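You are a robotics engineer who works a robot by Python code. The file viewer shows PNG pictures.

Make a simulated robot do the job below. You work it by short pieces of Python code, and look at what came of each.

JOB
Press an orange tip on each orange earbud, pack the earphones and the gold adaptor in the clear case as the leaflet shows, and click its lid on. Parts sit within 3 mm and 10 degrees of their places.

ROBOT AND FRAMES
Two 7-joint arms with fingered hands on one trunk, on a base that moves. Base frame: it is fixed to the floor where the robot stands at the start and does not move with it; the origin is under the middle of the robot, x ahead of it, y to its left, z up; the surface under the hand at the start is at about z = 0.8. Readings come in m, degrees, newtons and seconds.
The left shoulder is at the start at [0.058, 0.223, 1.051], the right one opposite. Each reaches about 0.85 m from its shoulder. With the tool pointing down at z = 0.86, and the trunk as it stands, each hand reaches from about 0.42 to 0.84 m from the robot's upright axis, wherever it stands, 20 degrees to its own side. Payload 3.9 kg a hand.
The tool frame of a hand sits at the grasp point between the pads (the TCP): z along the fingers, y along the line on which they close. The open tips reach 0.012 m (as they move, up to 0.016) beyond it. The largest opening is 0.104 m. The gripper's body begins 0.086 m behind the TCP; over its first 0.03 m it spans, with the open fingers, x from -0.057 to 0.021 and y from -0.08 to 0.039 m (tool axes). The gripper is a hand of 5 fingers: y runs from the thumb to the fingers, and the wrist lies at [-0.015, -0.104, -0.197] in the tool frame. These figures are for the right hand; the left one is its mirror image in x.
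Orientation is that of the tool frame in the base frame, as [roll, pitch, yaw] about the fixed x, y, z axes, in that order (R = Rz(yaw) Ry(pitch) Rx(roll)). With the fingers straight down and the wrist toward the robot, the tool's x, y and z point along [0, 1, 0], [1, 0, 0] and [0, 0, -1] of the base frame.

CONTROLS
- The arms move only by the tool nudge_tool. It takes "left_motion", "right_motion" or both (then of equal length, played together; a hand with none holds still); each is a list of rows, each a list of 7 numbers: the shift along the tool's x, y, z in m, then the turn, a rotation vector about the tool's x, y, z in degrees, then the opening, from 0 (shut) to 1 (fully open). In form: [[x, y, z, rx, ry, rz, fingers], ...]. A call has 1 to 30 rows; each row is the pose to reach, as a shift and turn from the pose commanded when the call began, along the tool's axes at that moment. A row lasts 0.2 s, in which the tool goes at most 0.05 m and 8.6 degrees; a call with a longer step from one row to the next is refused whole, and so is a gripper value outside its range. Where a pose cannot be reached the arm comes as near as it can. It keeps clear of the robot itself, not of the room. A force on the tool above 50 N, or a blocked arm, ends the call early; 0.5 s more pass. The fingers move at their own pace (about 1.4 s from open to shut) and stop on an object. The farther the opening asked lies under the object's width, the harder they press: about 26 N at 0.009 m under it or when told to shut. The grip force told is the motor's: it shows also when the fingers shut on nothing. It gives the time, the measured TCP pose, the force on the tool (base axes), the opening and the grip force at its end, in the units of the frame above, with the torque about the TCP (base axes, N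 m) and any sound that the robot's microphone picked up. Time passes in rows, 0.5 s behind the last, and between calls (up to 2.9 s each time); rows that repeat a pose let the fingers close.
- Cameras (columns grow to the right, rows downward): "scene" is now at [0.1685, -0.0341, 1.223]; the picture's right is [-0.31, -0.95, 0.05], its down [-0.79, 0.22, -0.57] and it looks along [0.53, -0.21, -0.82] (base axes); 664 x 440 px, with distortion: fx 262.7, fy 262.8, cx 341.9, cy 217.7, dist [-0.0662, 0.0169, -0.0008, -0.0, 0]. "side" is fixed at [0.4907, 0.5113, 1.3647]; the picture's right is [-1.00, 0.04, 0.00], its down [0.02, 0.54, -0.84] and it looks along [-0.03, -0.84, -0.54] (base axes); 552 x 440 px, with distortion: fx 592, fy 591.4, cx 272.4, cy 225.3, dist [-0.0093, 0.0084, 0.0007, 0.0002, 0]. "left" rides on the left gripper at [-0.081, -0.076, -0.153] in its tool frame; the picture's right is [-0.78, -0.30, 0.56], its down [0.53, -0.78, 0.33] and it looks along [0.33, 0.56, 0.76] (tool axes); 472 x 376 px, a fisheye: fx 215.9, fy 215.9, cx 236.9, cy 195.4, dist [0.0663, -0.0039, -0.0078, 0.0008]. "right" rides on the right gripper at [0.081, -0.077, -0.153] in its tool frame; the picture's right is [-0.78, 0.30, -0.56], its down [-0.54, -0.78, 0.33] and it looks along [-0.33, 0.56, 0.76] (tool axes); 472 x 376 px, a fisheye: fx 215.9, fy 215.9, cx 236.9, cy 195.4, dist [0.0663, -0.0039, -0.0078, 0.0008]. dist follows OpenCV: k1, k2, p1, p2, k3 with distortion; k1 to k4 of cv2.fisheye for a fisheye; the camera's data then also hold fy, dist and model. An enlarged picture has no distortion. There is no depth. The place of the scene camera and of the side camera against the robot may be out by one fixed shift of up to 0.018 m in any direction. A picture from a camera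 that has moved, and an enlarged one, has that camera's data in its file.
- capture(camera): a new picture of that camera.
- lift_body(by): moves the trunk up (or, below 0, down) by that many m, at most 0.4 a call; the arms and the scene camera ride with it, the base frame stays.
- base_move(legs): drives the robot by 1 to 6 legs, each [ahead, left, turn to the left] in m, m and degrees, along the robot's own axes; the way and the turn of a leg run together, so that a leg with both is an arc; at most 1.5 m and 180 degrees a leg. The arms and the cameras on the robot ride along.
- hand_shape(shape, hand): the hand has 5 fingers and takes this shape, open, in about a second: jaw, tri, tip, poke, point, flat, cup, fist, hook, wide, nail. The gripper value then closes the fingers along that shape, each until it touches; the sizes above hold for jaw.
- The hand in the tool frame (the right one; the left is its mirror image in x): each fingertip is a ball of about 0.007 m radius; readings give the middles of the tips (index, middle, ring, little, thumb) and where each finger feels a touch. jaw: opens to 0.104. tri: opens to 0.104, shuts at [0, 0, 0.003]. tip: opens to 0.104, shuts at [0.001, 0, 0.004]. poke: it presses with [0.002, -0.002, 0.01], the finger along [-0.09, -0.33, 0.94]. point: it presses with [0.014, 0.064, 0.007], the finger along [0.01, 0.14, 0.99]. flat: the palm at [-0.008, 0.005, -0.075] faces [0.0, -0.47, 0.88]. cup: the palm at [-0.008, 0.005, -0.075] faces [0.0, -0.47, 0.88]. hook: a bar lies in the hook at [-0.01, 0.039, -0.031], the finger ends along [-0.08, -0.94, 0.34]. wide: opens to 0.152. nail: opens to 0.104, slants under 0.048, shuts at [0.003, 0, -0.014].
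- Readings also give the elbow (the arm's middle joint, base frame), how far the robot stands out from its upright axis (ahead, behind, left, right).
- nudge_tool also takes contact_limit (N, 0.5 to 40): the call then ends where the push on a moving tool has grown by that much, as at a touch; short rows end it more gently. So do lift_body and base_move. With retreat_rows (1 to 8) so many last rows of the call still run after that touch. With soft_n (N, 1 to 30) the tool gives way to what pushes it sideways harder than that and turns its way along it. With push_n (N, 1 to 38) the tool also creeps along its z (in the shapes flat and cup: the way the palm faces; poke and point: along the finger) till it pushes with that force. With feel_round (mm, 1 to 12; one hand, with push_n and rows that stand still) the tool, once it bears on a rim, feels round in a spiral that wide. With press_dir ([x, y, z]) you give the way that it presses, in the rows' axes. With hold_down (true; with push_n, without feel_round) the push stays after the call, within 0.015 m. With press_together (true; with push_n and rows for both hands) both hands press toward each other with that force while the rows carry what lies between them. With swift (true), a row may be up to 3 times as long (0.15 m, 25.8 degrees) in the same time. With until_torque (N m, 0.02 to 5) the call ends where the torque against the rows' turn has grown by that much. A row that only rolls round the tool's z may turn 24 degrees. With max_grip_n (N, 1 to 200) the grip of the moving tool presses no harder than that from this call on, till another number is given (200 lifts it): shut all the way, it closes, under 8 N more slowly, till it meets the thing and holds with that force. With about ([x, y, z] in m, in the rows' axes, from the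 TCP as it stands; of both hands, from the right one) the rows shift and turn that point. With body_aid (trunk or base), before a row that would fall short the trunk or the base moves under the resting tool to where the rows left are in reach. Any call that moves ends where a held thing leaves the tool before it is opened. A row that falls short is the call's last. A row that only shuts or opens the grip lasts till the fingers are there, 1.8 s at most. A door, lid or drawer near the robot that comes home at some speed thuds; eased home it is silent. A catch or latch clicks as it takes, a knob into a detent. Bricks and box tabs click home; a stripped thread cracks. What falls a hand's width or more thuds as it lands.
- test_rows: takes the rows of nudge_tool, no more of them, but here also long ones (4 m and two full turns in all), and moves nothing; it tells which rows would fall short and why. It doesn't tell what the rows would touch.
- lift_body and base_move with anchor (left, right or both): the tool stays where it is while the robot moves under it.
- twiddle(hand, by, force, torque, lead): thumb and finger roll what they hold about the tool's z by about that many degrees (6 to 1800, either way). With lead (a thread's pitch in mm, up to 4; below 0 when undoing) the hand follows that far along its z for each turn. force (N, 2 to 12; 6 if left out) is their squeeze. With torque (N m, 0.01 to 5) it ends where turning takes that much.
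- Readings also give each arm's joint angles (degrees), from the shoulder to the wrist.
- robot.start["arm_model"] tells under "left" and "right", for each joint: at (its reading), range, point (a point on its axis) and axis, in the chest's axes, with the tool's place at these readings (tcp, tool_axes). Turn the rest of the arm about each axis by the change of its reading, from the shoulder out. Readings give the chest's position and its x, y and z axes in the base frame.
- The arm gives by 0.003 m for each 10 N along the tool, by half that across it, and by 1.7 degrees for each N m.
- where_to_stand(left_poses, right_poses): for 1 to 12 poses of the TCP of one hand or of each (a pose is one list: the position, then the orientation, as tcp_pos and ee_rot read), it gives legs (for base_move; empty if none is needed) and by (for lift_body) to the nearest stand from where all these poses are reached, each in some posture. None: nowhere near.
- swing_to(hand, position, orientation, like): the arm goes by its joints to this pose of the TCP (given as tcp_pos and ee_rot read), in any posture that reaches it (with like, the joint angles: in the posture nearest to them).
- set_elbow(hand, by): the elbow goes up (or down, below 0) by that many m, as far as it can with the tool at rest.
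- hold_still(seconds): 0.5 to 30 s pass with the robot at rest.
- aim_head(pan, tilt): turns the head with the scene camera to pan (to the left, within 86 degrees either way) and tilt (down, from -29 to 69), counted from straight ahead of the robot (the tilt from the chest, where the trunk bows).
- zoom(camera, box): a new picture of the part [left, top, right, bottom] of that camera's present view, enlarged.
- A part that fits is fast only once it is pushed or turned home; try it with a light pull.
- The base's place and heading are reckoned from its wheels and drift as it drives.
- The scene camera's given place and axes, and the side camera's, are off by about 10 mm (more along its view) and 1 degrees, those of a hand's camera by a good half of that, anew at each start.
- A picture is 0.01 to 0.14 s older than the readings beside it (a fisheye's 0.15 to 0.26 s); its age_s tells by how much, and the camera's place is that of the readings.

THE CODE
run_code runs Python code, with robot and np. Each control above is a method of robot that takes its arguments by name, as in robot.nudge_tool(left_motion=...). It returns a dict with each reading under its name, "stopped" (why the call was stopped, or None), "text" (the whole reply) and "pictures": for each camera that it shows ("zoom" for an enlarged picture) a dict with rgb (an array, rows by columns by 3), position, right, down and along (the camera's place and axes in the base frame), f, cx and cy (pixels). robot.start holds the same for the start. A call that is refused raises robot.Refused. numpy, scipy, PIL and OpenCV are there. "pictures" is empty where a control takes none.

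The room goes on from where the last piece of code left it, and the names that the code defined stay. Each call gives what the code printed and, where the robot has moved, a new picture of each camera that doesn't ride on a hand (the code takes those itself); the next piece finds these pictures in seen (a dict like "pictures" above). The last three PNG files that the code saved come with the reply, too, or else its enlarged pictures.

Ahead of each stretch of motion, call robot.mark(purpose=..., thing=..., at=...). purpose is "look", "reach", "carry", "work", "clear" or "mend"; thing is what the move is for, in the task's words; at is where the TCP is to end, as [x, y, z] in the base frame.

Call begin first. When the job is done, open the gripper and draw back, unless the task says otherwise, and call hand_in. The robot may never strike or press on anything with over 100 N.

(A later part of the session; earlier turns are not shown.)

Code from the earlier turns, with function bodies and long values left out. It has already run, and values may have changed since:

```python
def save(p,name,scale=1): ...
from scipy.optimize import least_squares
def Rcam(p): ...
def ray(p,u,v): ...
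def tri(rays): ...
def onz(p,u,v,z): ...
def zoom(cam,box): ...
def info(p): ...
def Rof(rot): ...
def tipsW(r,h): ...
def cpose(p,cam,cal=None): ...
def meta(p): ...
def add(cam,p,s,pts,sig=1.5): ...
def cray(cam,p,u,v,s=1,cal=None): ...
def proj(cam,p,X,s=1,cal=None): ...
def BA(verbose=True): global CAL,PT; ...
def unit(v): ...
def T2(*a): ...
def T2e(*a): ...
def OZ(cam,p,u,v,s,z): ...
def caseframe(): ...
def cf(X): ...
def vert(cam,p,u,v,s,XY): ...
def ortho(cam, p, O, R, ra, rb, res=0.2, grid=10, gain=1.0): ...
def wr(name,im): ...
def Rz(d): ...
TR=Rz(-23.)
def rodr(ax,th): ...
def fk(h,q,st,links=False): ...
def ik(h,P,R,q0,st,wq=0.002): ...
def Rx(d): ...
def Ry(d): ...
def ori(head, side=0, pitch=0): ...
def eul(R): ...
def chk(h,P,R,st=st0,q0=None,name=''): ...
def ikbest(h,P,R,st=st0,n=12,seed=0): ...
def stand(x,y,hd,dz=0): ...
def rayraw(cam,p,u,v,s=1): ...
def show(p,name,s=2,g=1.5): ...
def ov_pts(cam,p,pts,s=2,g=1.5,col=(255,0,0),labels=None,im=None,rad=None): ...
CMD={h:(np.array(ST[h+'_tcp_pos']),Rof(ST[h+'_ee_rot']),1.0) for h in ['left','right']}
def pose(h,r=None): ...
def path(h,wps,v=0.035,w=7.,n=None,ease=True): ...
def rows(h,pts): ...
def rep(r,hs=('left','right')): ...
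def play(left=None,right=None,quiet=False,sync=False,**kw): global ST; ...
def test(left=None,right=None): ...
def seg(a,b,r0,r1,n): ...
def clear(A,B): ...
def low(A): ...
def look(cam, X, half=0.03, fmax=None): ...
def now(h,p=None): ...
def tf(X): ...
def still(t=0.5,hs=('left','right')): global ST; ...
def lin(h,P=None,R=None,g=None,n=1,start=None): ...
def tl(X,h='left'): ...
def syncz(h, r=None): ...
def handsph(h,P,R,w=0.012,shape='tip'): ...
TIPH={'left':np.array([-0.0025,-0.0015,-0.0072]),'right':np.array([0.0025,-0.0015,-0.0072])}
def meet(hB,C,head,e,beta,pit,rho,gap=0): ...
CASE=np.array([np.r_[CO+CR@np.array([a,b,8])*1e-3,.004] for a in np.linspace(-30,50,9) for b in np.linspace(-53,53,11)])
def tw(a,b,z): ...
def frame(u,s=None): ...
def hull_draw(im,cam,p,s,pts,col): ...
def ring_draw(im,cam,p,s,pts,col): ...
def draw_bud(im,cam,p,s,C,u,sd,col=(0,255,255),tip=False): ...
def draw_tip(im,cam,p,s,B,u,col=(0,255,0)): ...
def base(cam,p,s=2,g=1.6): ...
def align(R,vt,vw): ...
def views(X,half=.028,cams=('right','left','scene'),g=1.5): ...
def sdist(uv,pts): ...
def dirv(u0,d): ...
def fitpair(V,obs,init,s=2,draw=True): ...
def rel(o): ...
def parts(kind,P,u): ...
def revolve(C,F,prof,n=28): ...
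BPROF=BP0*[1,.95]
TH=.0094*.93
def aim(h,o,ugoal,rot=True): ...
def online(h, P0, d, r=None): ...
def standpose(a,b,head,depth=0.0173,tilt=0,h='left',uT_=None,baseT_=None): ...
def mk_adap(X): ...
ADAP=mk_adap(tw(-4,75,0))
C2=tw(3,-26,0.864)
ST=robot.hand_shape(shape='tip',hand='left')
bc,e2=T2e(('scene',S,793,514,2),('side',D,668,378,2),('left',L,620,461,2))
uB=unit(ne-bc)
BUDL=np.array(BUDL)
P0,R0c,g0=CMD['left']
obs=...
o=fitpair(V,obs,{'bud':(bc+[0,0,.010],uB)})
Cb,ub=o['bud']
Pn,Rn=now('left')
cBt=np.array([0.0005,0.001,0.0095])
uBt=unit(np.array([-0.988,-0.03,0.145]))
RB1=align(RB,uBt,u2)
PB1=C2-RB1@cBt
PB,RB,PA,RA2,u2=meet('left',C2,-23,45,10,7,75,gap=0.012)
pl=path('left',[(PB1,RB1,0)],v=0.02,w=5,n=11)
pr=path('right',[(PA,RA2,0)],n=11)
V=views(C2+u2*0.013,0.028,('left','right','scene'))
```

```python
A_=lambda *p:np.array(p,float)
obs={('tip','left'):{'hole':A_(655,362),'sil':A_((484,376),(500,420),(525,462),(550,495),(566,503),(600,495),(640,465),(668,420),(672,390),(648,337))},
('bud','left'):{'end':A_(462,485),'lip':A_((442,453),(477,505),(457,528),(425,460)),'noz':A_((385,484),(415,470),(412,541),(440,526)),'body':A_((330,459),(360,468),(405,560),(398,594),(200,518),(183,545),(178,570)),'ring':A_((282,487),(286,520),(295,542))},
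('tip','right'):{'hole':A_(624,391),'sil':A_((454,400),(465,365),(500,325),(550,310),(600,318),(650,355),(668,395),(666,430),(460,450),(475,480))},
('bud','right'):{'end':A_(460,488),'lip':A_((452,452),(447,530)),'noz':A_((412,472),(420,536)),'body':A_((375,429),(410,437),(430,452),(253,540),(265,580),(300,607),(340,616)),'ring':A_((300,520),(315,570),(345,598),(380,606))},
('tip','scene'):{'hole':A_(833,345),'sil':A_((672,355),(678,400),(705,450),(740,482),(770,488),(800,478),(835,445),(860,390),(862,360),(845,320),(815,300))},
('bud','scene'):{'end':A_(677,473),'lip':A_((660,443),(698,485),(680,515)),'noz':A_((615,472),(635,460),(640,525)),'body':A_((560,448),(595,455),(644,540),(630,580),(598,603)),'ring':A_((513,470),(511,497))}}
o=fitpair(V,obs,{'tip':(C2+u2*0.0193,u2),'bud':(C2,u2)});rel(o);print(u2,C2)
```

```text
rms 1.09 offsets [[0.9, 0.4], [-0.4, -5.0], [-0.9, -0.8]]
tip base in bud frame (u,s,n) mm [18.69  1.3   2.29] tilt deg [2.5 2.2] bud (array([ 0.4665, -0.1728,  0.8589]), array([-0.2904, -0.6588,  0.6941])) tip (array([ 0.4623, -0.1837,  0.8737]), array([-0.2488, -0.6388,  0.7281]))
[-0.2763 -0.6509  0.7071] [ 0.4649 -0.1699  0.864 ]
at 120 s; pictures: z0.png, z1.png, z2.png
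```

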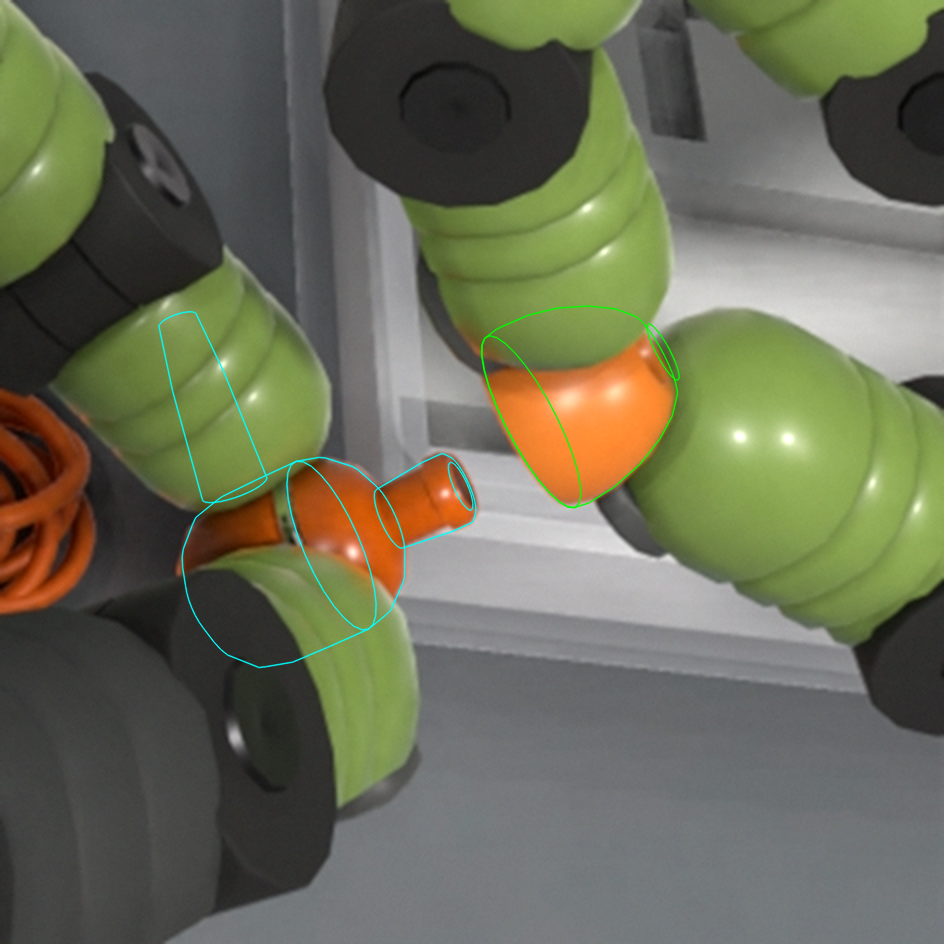

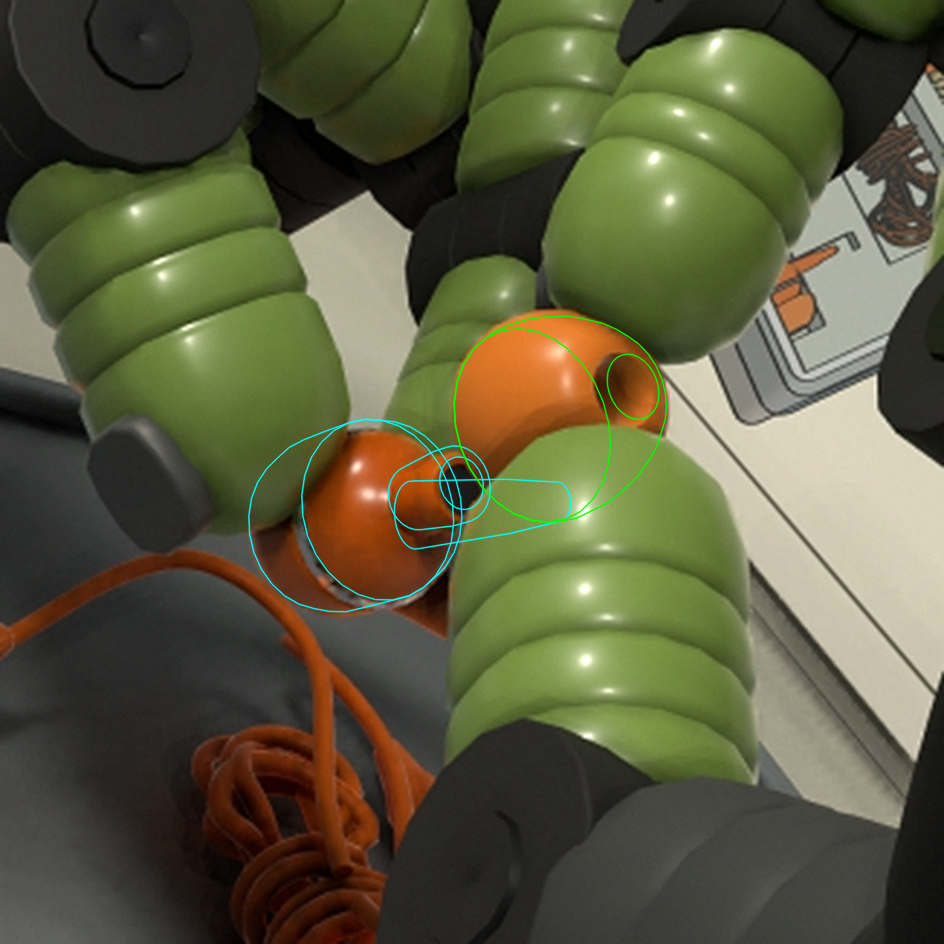

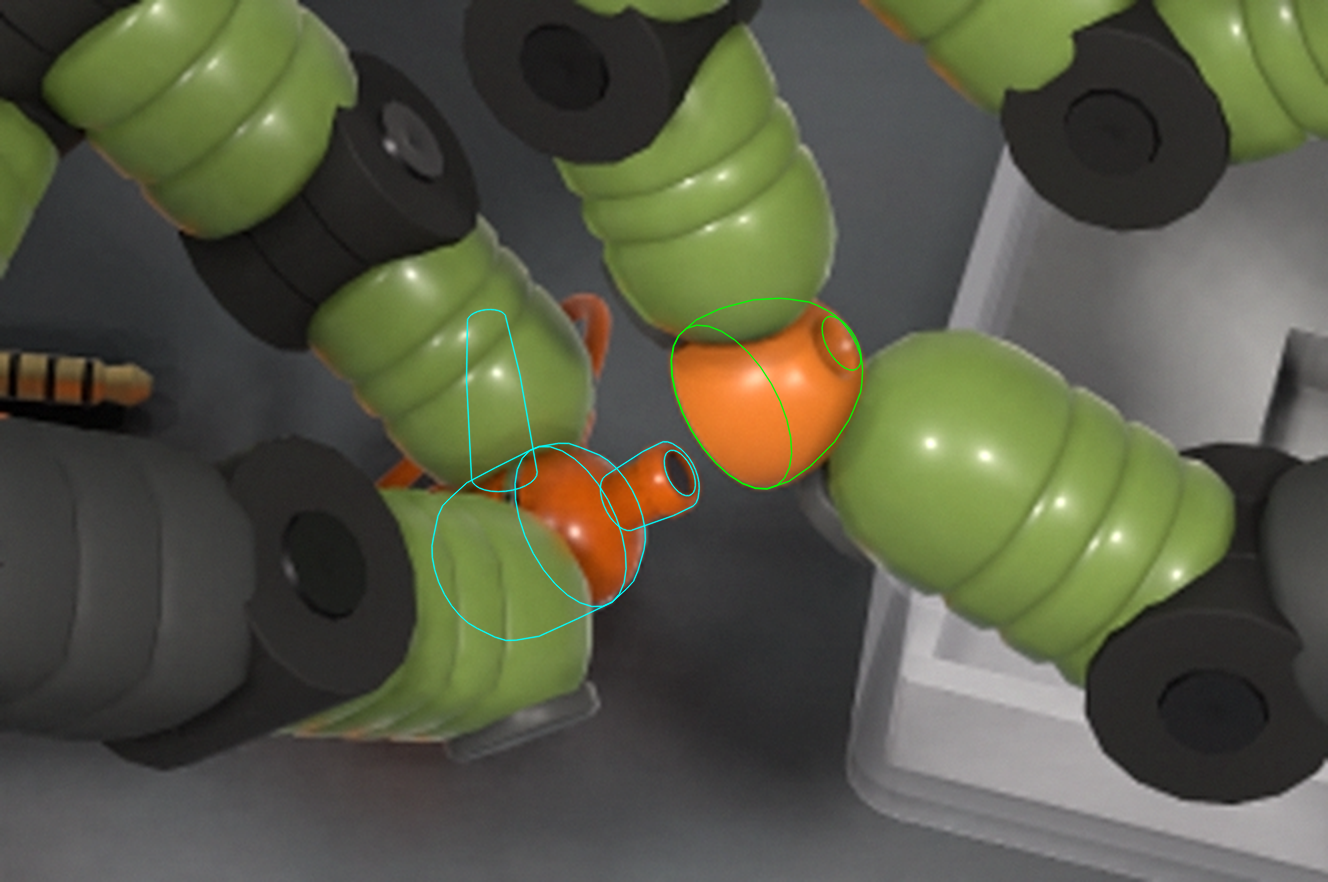

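```python
def reltri(V,ref,N0,tgt,s=2):
    rays=[]
    for c in ref:
        if c not in tgt: continue
        o_,d=cray(c,V[c],*ref[c],s);o2=o_+(N0-(o_+d*((N0-o_)@d)))
        rays.append((o2,cray(c,V[c],*tgt[c],s)[1]))
    X,e=tri(rays);return X,np.round(np.array(e)*1e3,2)
ref={c:obs[('bud',c)]['end'] for c in V};tg={c:obs[('tip',c)]['hole'] for c in V}
N0=C2+u2*.0123
X,e=reltri(V,ref,N0,tg);F=frame(o['bud'][1],[1,0,0]);print('hole rel nozzle end',F.T@(X-N0)*1e3,e,TH)
print('fit says',F.T@(o['tip'][0]+o['tip'][1]*TH-o['bud'][0]-o['bud'][1]*.0123)*1e3)
print(T2e(*[(c,V[c],*ref[c],2) for c in V]),N0)
def fitpair2(V,obs,init,s=2,draw=True,offs=3.,fix=None):
    cams=list(V);kinds=list(init)
    def unpack(x): return {k:(init[k][0]+x[5*i:5*i+3]*1e-3,dirv(init[k][1],x[5*i+3:5*i+5]*.02)) for i,k in enumerate(kinds)},x[5*len(kinds):-2].reshape(-1,2)
    def res(x):
        o,off=unpack(x);e=[]
        for ki,k in enumerate(kinds):
            G=parts(k,*o[k])
            for ci,c in enumerate(cams):
                sc_=V[c]['f']*s/np.linalg.norm(o[k][0]-V[c]['position'])*1e-3
                for f,pts in obs.get((k,c),{}).items():
                    Q=o[k][0]+(G[f].reshape(-1,3)-o[k][0])*(1+x[-2+ki]*.01)
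                    uv=proj(c,V[c],Q,s)+off[ci]*sc_
                    if f in('hole','end'): e+=list((uv[0]-pts)/sc_/.15)
                    else: e+=list(sdist(uv,pts)/sc_/.15)
        return np.r_[e,off.ravel()/offs,x[-2:]/3,(x[5*kinds.index('bud'):5*kinds.index('bud')+3])/1.0]
    sol=least_squares(res,np.zeros(5*len(kinds)+2*len(cams)+2),loss='soft_l1');o,off=unpack(sol.x)
    print('rms',np.sqrt((sol.fun**2).mean()).round(2),'offsets',off.round(1).tolist(),'scale %',sol.x[-2:].round(1));return o
o_b=fitpair2(V,obs,{'tip':(C2+u2*0.0193,u2),'bud':(C2,u2)});rel(o_b)
```

```text
hole rel nozzle end [14.8126  1.6328  2.5152] [0.49 0.18 0.32] 0.008742000000000002
fit says [15.1176  1.6767  2.6185]
(array([ 0.4608, -0.1788,  0.8716]), array([0.28, 0.32, 0.11])) [ 0.4615 -0.1779  0.8727]
rms 1.04 offsets [[-0.2, 0.6], [-0.1, -1.3], [-0.5, -0.0]] scale % [ 0.8 -2.2]
tip base in bud frame (u,s,n) mm [18.3   1.35  2.43] tilt deg [2.1 1.6] bud (array([ 0.4648, -0.1716,  0.8624]), array([-0.2832, -0.6648,  0.6913])) tip (array([ 0.4609, -0.1823,  0.877 ]), array([-0.2474, -0.6513,  0.7174]))
at 120 s; pictures: none, as the robot has not moved
```

```python
o=o_b
Pa,Ra=aim('right',o,0.0165);Pb,Rb_=aim('right',o,0.0133)
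# in-hand pose of the tip for later
Pc_,Rc_,_=CMD['right'];uT2=Rc_.T@o['tip'][1];baseT2=Rc_.T@(o['tip'][0]-Pc_);print(uT2,baseT2)
pr=lin('right',Pa,Ra,n=2);pr+=lin('right',Pb,Rb_,n=2,start=pr[-1])
robot.mark(purpose='work',thing='orange tip on the right earbud',at=[float(x) for x in aim('right',o,0.0085)[0]])
r=play(right=pr+[pr[-1]]*2)
V=views(C2+u2*0.012,0.022,('left','right','scene'))
```

```text
[-0.022   0.0214 -0.9995] [ 0.0024 -0.0017 -0.0061]
right [ 0.4648 -0.1765  0.8677] [134.1  -9.8 145.1] dev mm [-0.9  0.4 -0.5] deg 0.6 F [-0.9, -0.1, 0.5] w 0.0047 g 3.4
    q [ 14  49  -3 118 106 -42 -39] idx [0.0044, 0.0079, -0.0126] th [0.0023, -0.0121, -0.0157]
  > left_mean force: [0.18, 0.68, -0.57]
  > left_touch: [[-0.0003, 0.0041, 0.0076], -, -, -, [0.0006, -0.0046, 0.0071]]
  > right_mean force: [0.16, -0.18, -0.18]
  > right_touch: [[0.0043, 0.0024, -0.0093], -, -, -, [0.0027, -0.0076, -0.0092]]
  > right joints allow a turn about the tool's z of: [10.0, -170.0]
at 121 s; pictures: scene, side, z0.png, z1.png, z2.png
```

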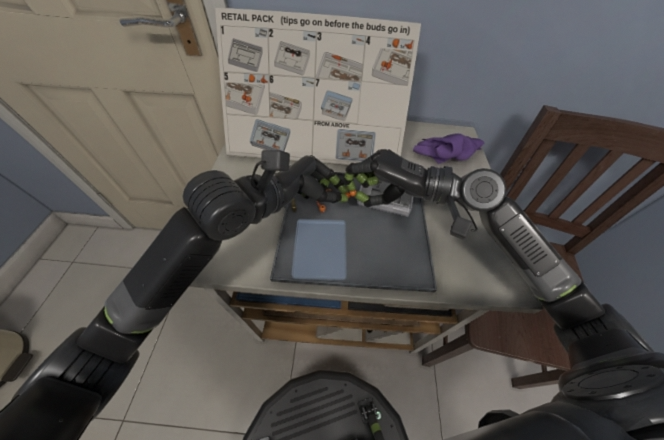

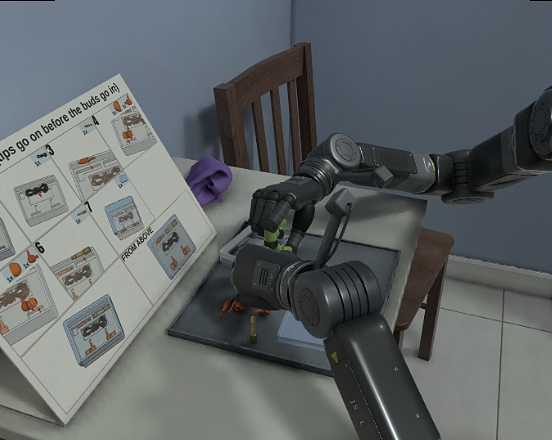

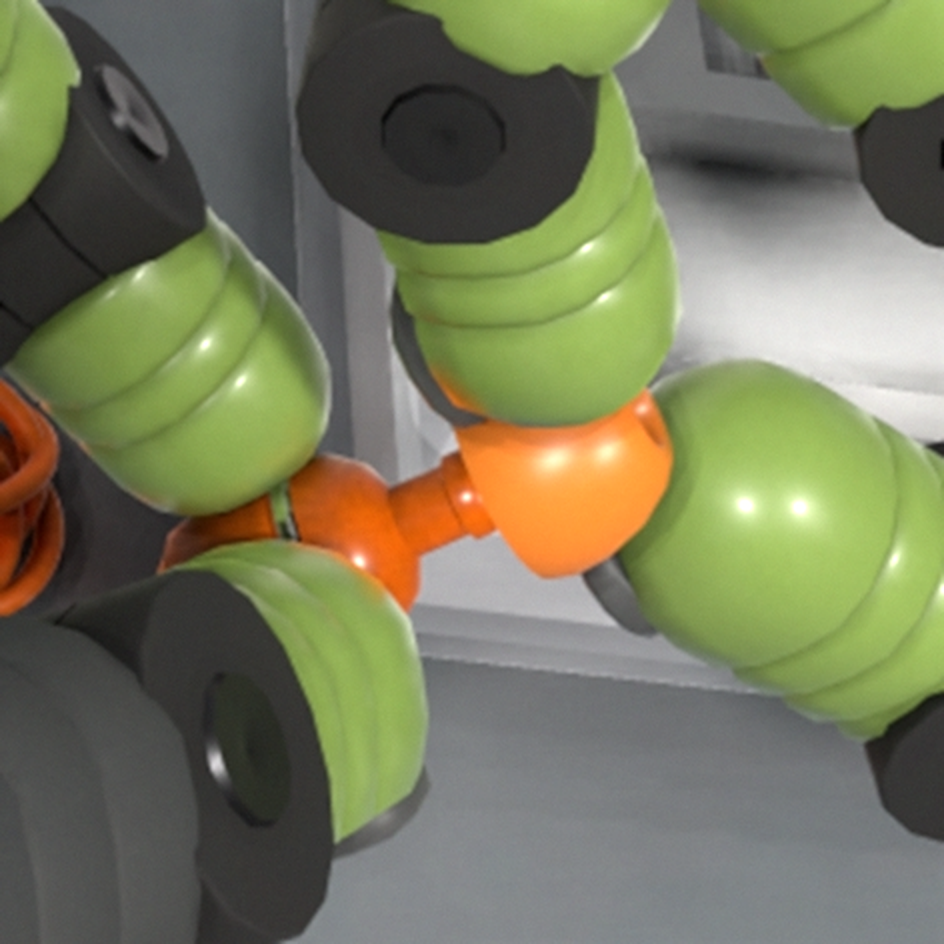

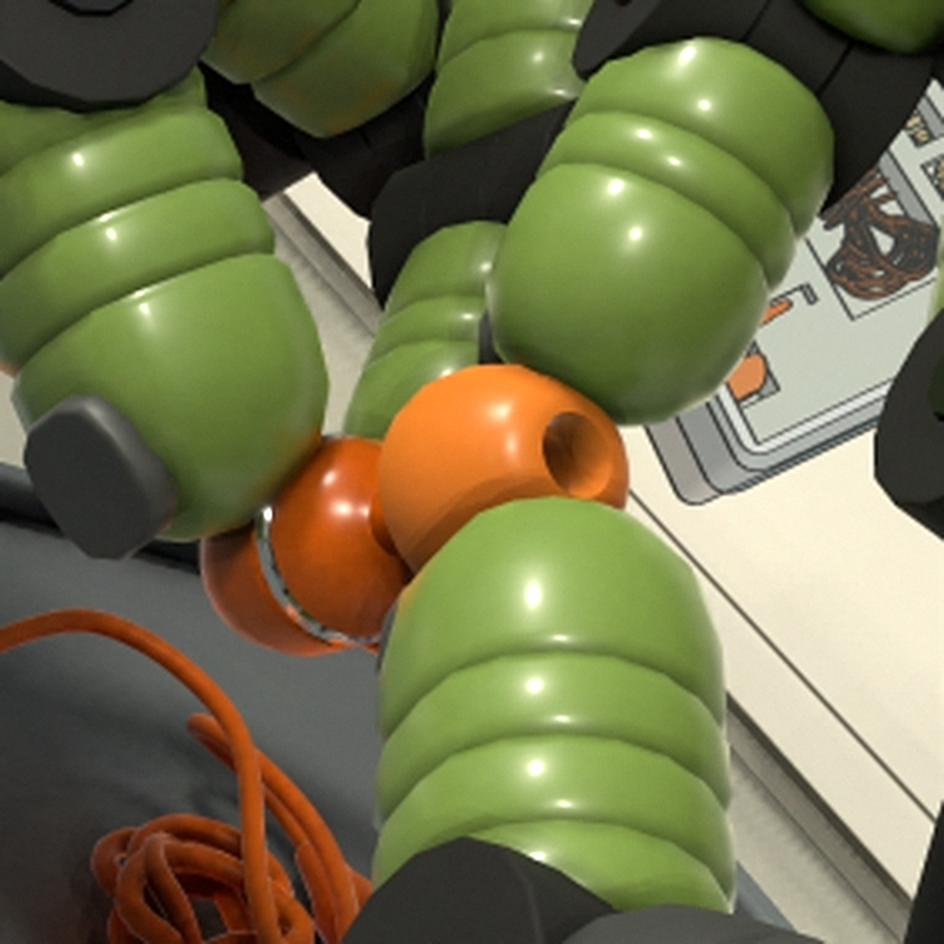

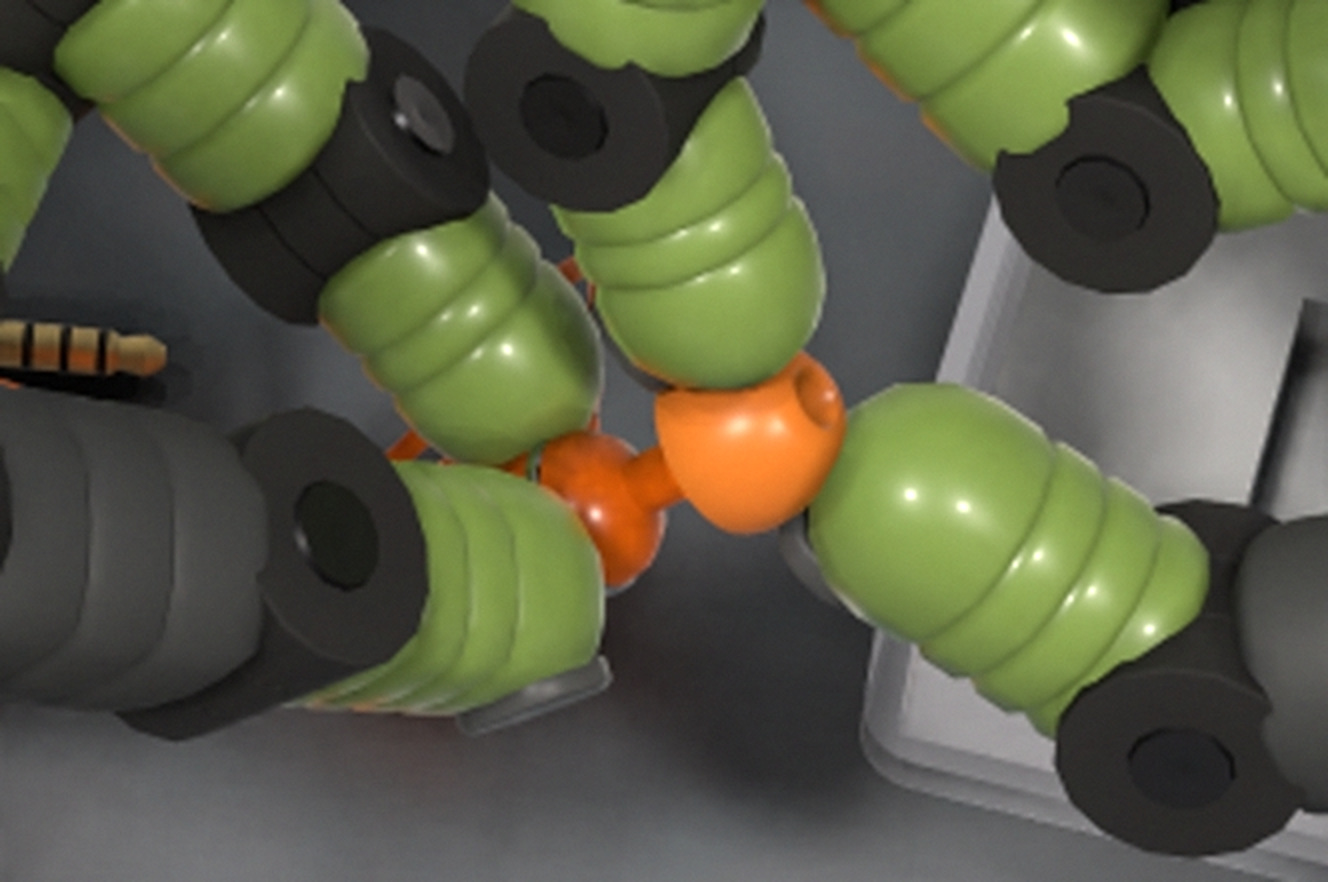

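```python
obs={('tip','left'):{'hole':A_(653,421),'sil':A_((457,430),(470,480),(500,530),(530,565),(552,577),(590,568),(630,537),(665,490),(671,455),(648,393))},
('bud','left'):{'lip':A_((450,453),(480,538)),'noz':A_((395,486),(430,469),(425,552),(455,540)),'body':A_((325,454),(360,463),(420,575),(410,610),(185,521),(165,545),(159,572)),'ring':A_((281,487),(284,515),(291,537))},
('tip','right'):{'hole':A_(578,455),'sil':A_((380,470),(390,425),(430,385),(490,364),(545,373),(600,408),(626,460),(626,500),(385,520),(405,562))},
('bud','right'):{'body':A_((345,436),(378,443),(201,555),(212,605),(255,643),(305,656)),'ring':A_((263,515),(270,575),(300,618),(345,640))},
('tip','scene'):{'hole':A_(817,396),'sil':A_((656,400),(662,450),(690,502),(725,528),(750,533),(785,522),(820,480),(843,440),(843,405),(825,368),(803,352))},
('bud','scene'):{'noz':A_((640,455),(655,447),(668,505),(682,499)),'body':A_((580,432),(620,440),(664,530),(648,567),(612,589)),'ring':A_((535,455),(534,478))}}
o2=fitpair2(V,obs,{'tip':(o['bud'][0]+o['bud'][1]*0.0133,o['bud'][1]),'bud':o['bud']});rel(o2)
F=frame(o['bud'][1],[1,0,0])
N_=o2['bud'][0]+o2['bud'][1]*.0123;Ft=frame(o2['tip'][1],[1,0,0]);print('nozzle end in tip frame',Ft.T@(N_-o2['tip'][0])*1e3)
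```

```text
rms 0.91 offsets [[0.1, 0.7], [-0.4, -0.5], [-0.1, 0.4]] scale % [ 0.1 -2.4]
tip base in bud frame (u,s,n) mm [13.26 -0.19  0.42] tilt deg [-0.2  2.7] bud (array([ 0.4644, -0.1712,  0.8623]), array([-0.278 , -0.699 ,  0.6589])) tip (array([ 0.4605, -0.1801,  0.8713]), array([-0.2807, -0.6648,  0.6923]))
nozzle end in tip frame [-0.9826  0.1783 -0.373 ]
at 121 s; pictures: none, as the robot has not moved
```

```python
uu=unit(o2['bud'][1]+o2['tip'][1]+o['bud'][1]);P0,Rr0,_=CMD['right']
lat=Ft[:,1]*0.00015-Ft[:,2]*0.00035
pr=[(P0+lat-uu*d*1e-3,Rr0,0) for d in (0.6,1.6,2.8,4.0,5.2,6.4,7.5,7.5)]
r=play(right=pr,contact_limit=4)
print('F along u: right',np.array(r['right_wrist_force'])@uu,'left',np.array(r['left_wrist_force'])@uu, 'moved',(pose('right')[0]-P0)@uu)
V=views(C2+u2*0.010,0.022,('left','right','scene'))
```

```text
right [ 0.4653 -0.1762  0.8671] [134.1  -9.8 145.1] dev mm [0. 0. 0.] deg 0.0 F [0.4, -0.9, -0.1] w 0.0047 g 2.8
    q [ 14  49  -3 118 106 -42 -39] idx [0.0044, 0.0079, -0.0126] th [0.0023, -0.0121, -0.0157]
  > right_touch: [[0.0038, 0.0032, -0.0094], -, -, -, [0.0028, -0.0073, -0.0105]]
  > right joints allow a turn about the tool's z of: [10.0, -170.0]
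  > stopped in row 2 (left hand): the held thing left the tool; the commanded pose is now the measured one
STOPPED stopped in row 2 (left hand): the held thing left the tool; the commanded pose is now the measured one
F along u: right 0.4283412806336973 left -0.3519971773444133 moved -0.0011714039053091585
at 122 s; pictures: scene, side, z0.png, z1.png, z2.png
```

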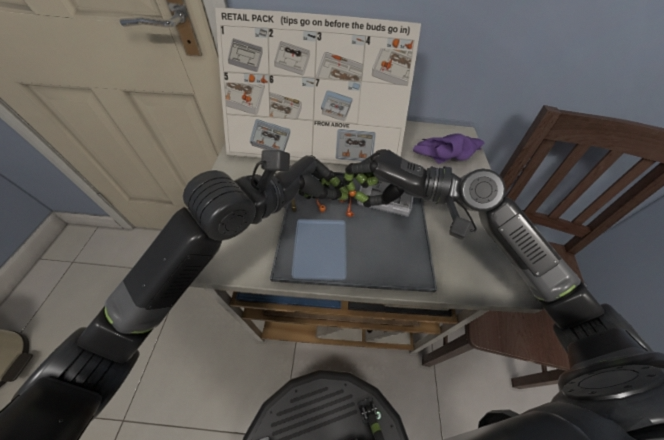

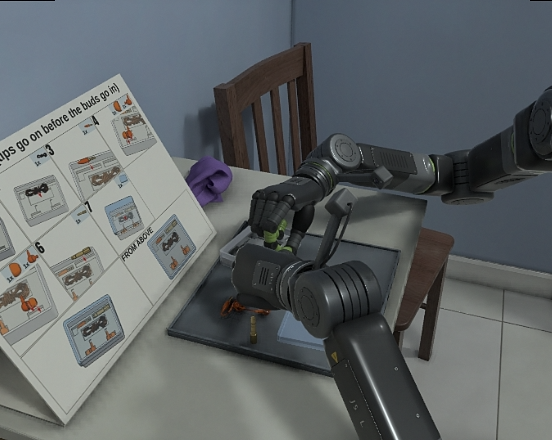

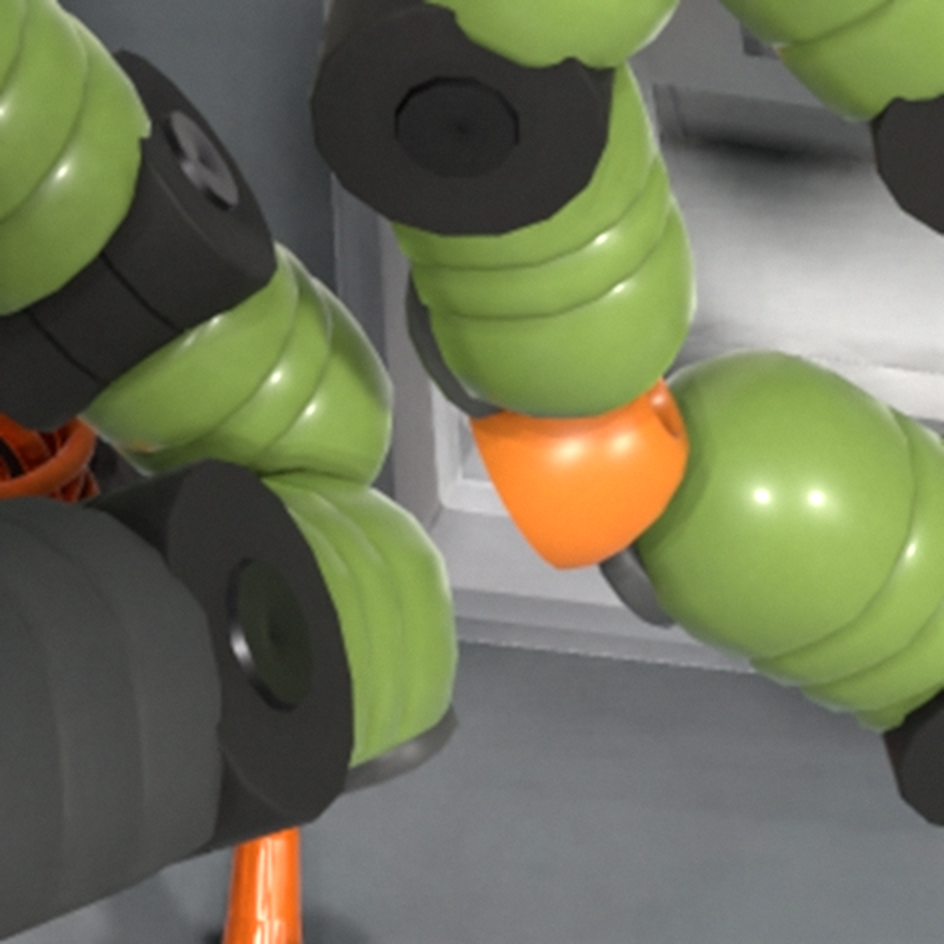

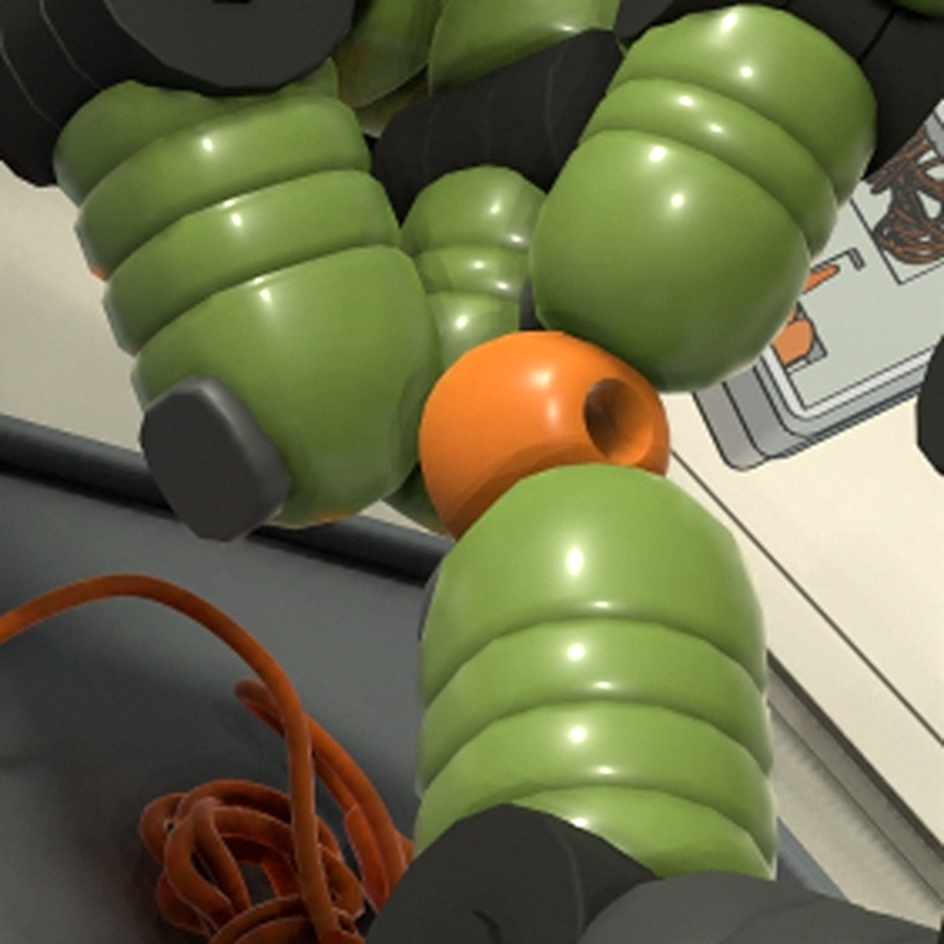

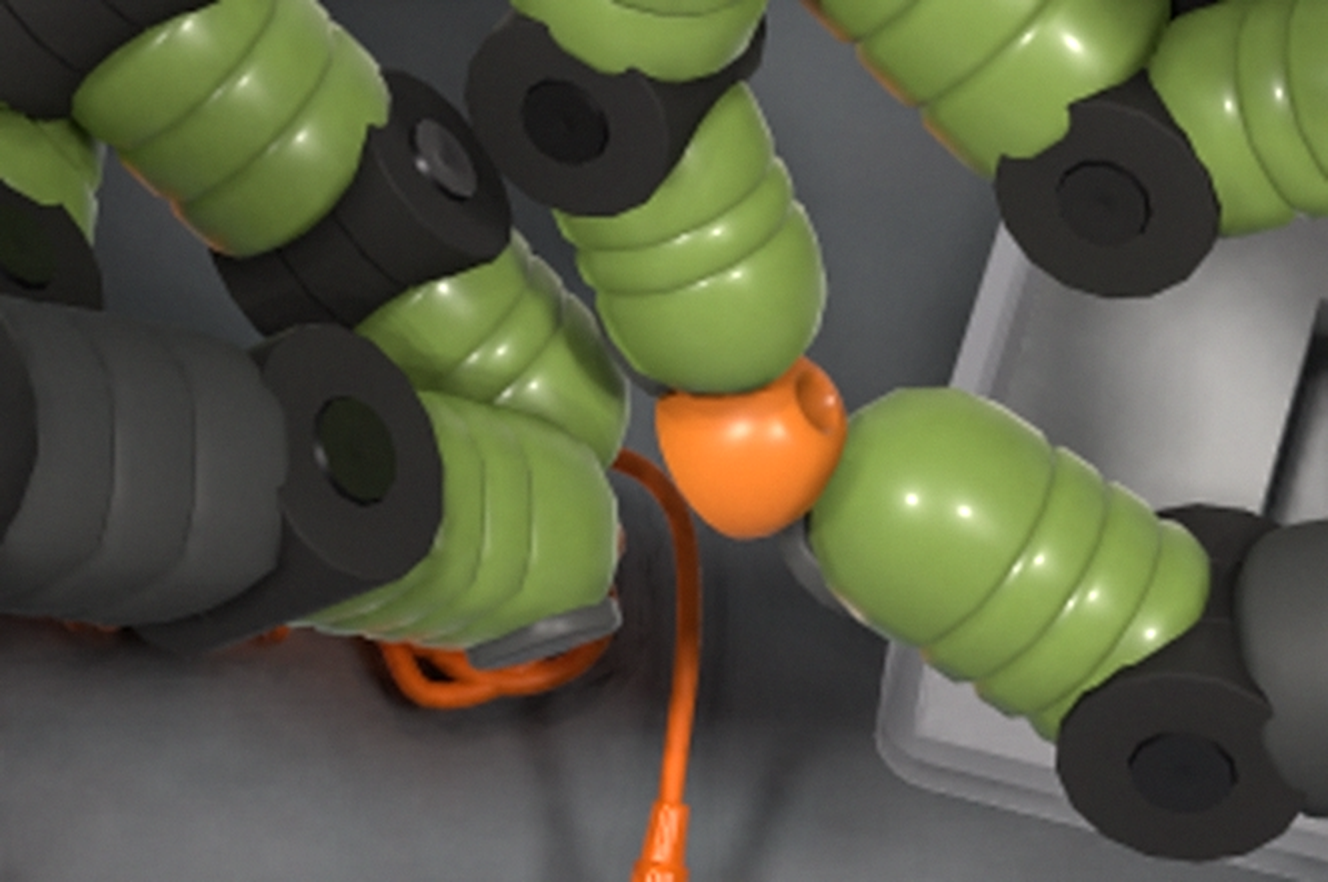

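```python
Xc=tw(-5,-22,0.815)
S=look('scene',Xc,0.05);L=look('left',Xc,0.04);Rr_=look('right',Xc,0.05)
show(S,'s.png',2);show(L,'l.png',2);show(Rr_,'r.png',2)
rep(ST)
```

```text
left [ 0.4654 -0.1628  0.8688] [173.7  53.3  67.8] dev mm [-0.3 -0.3 -1.2] deg 0.3 F [-0.2, 0.1, -0.5] w 0.0 g 7.4
    q [ 52  10 -50 107  42 -58  67] idx [-0.0015, 0.0061, 0.0045] th [0.0, -0.0064, 0.0037]
right [ 0.4653 -0.1762  0.8671] [134.1  -9.8 145.1] dev mm [0. 0. 0.] deg 0.0 F [0.4, -0.9, -0.1] w 0.0047 g 2.8
    q [ 14  49  -3 118 106 -42 -39] idx [0.0044, 0.0079, -0.0126] th [0.0023, -0.0121, -0.0157]
  > right_touch: [[0.0038, 0.0032, -0.0094], -, -, -, [0.0028, -0.0073, -0.0105]]
  > right joints allow a turn about the tool's z of: [10.0, -170.0]
  > stopped in row 2 (left hand): the held thing left the tool; the commanded pose is now the measured one
STOPPED stopped in row 2 (left hand): the held thing left the tool; the commanded pose is now the measured one
at 123 s; pictures: s.png, l.png, r.png
```

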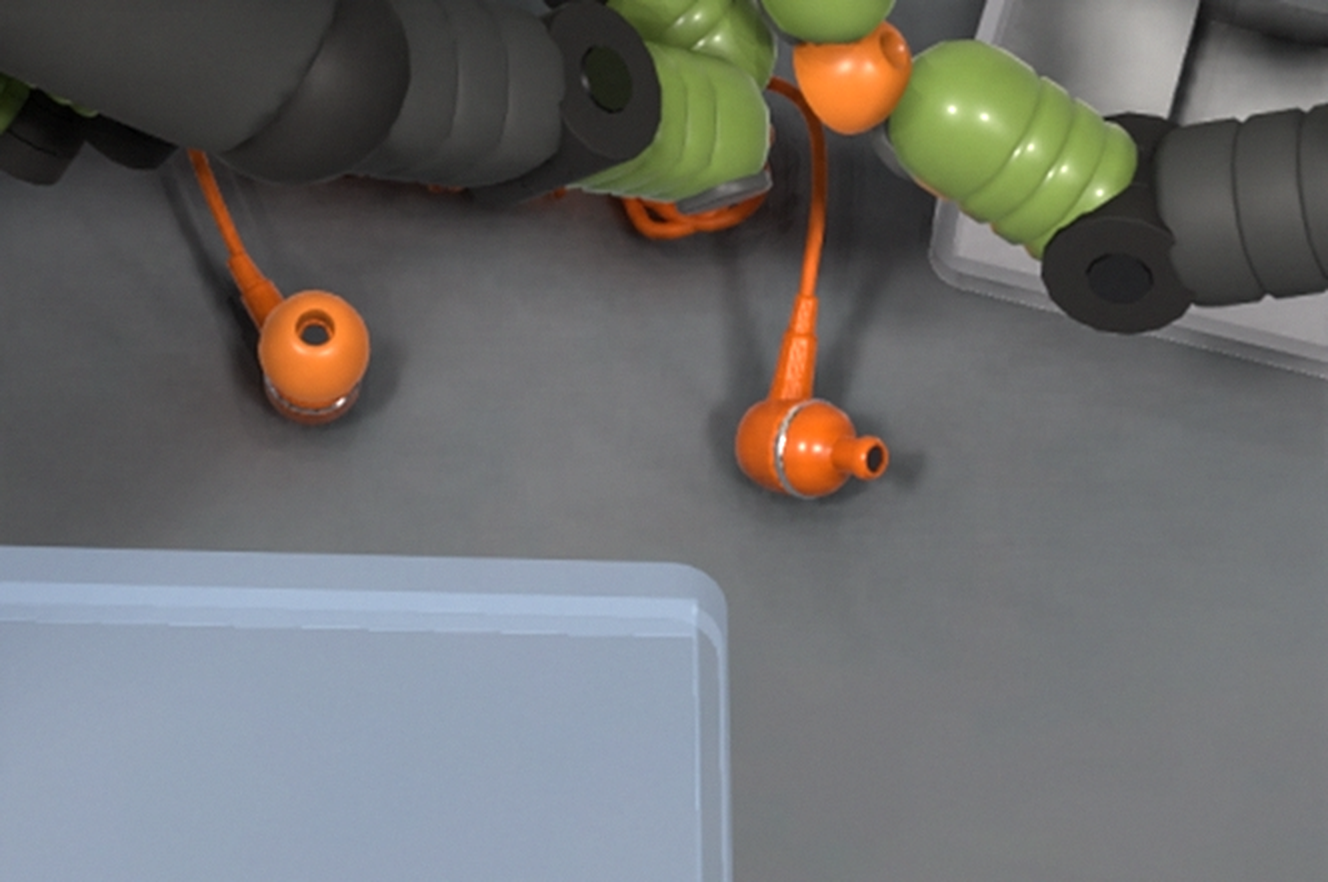

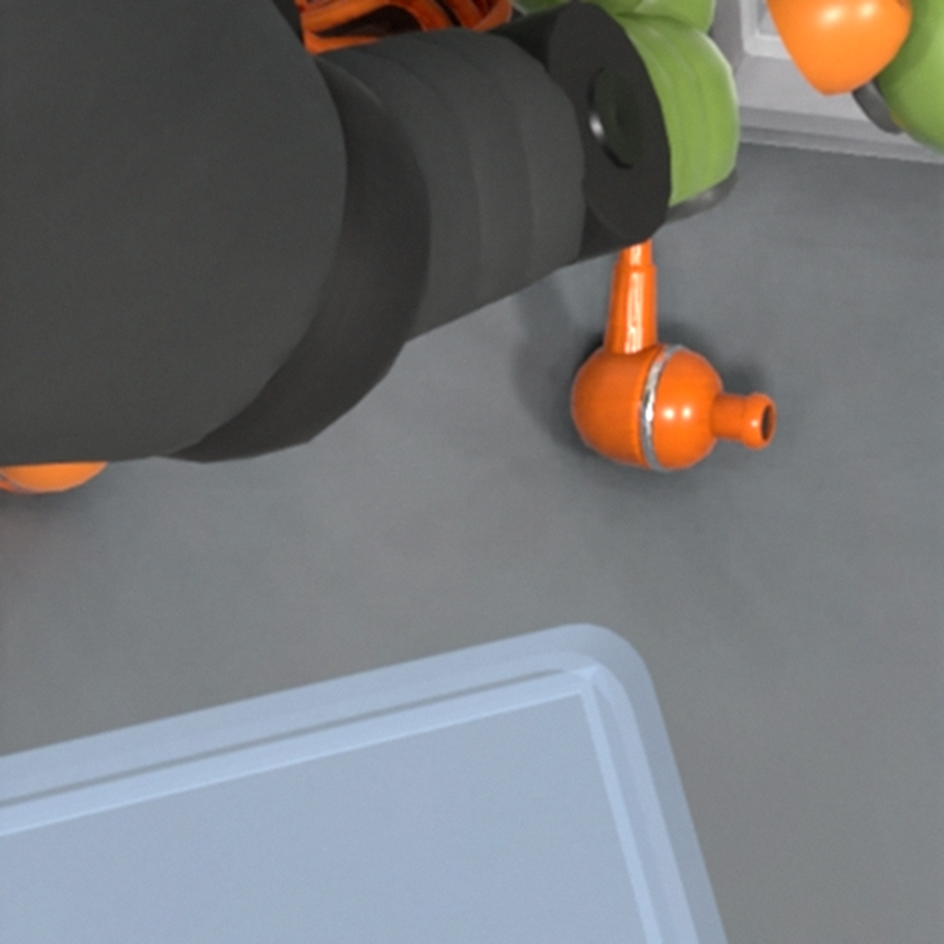

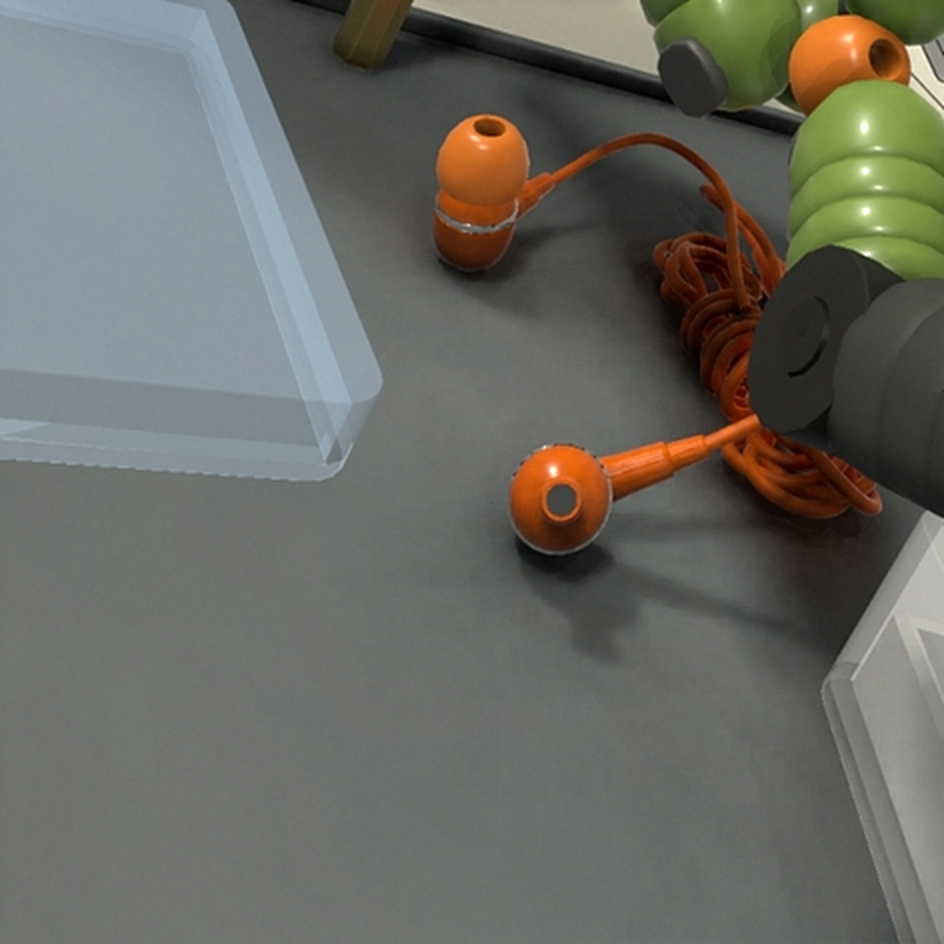

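```python
V={'scene':S,'left':L,'right':Rr_}
obs={('bud','scene'):{'end':A_(875,459),'lip':A_((872,436),(888,460),(868,480)),'noz':A_((855,437),(854,475)),'body':A_((737,440),(745,475),(770,490),(810,497),(840,485),(850,420),(820,399),(765,400),(745,415)),'ring':A_((790,410),(779,450),(788,488))},
('bud','left'):{'end':A_(767,422),'lip':A_((757,393),(775,420),(755,449)),'noz':A_((730,395),(725,439)),'body':A_((572,405),(585,442),(620,462),(660,471),(695,463),(715,375),(680,347),(600,350),(580,372)),'ring':A_((660,365),(647,410),(650,455))},
('bud','right'):{'end':A_(561,499),'lip':A_((541,500),(583,500),(562,522)),'body':A_((509,500),(613,497),(560,555),(558,445))}}
ne,e=T2e(*[(c,V[c],*obs[('bud',c)]['end'],2) for c in V]);print(tf(ne),e)
u0=TR@unit(np.array([-.1,-.8,.55]))
o=fitpair2(V,obs,{'bud':(ne-u0*.0123,u0)});Cb,ub=o['bud'];print(tf(Cb),TR.T@ub,np.degrees(np.arcsin(ub[2])))
se,e=T2e(('scene',S,806,296,2),('right',Rr_,703,441,2));print('stem end',tf(se),e)
sb=unit((se-Cb)-ub*((se-Cb)@ub));print(TR.T@sb)
hl,e=T2e(('scene',S,314,326,2),('right',Rr_,489,125,2));print('budL hole',tf(hl),e)
bl,e=T2e(('scene',S,312,382,2),('right',Rr_,474,232,2));print('budL body',tf(bl),e)
q=ST['left_joint angles']
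for side in (-40,-25,-10,5,20,35,50):
    R=ori(-30,side,0);P=Cb+ub*.011-R[:,2]*.0035
    q=chk('left',P,R,ST,q,name=str(side))
print([ (j['range']) for j in robot.start['arm_model']['left']['joints']] if 'joints' in robot.start['arm_model']['left'] else robot.start['arm_model']['left'])
print(BPROF)
```

```text
[ -9.6 -45.8   9.7] [0.84 0.26 0.8 ]
rms 0.9 offsets [[1.4, -1.2], [0.3, -2.8], [3.9, 0.9]] scale % [-3.1  0. ]
[ -6.7 -36.    3.2] [-0.4549 -0.7162  0.5292] 31.95301009849722
stem end [  9.6 -36.9  13.2] [0.73 0.73]
[ 0.8178 -0.1007  0.5667]
budL hole [-5.6 17.1 18.1] [0.77 0.77]
budL body [-0.1 18.1  1.4] [1.13 1.13]
-40       left   [ 65  10 -63  99  53 -59  58] err 0.0mm 0.0deg margin 33 elbow [0.33 0.26 0.87]
-25       left   [ 78   8 -75  99  50 -65  66] err 0.0mm 0.0deg margin 31 elbow [0.36 0.25 0.93]
-10       left   [ 90   2 -86  97  51 -71  72] err 0.0mm 0.0deg margin 25 elbow [0.38 0.22 1.  ]
5         left   [ 99  -6 -94  94  52 -79  73] err 0.0mm 0.0deg margin 17 elbow [0.38 0.17 1.04]
20        left   [101 -14 -97  88  51 -89  69] err 0.0mm 0.0deg margin 9 elbow [0.37 0.12 1.06]
35        left   [  99  -23  -99   81   44 -100   61] err 0.0mm 0.0deg margin 0 elbow [0.35 0.08 1.04]
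50        left   [  80  -23  -90   81   13 -113   39] err 15.1mm 4.4deg margin 0 elbow [0.33 0.08 0.95]
{'at': [98.67, 3.47, -38.62, 75.16, 34.94, -114.54, 40.22], 'range': [[-66.0, 170.0], [-23.0, 147.0], [-147.0, 147.0], [2.0, 144.0], [-164.0, 164.0], [-115.0, 115.0], [-172.0, 172.0]], 'point': [[0.0383, 0.1553, 0.0002], [0.0383, 0.2248, 0.0001], [0.1353, 0.2307, 0.015], [0.3599, 0.2322, 0.0654], [0.3962, 0.1799, 0.141], [0.4319, 0.0595, 0.3038], [0.4719, 0.0594, 0.2661]], 'axis': [[-0.0003, -1.0, 0.0016], [-0.1523, 0.0016, 0.9883], [-0.9865, -0.0605, -0.1519], [0.1416, -0.7809, -0.6084], [-0.1736, 0.5855, -0.7919], [-0.4421, -0.7649, -0.4685], [-0.7284, 0.0013, 0.6852]], 'slides': [False, False, False, False, False, False, False], 'tcp': [0.5682, 0.0441, 0.1272], 'tool_axes': [[-0.0004, 1.0, -0.0024], [0.9855, 0.0008, 0.1694], [0.1694, -0.0023, -0.9855]]}
[[-0.0068  0.0001]
 [-0.0065  0.0023]
 [-0.0057  0.004 ]
 [-0.0043  0.0052]
 [-0.0025  0.0057]
 [ 0.      0.0057]
 [ 0.003   0.0057]
 [ 0.0045  0.0053]
 [ 0.006   0.0041]
 [ 0.0068  0.0027]
 [ 0.0072  0.002 ]
 [ 0.0105  0.002 ]
 [ 0.0106  0.0023]
 [ 0.012   0.0023]
 [ 0.0123  0.002 ]]
at 123 s; pictures: none, as the robot has not moved
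```

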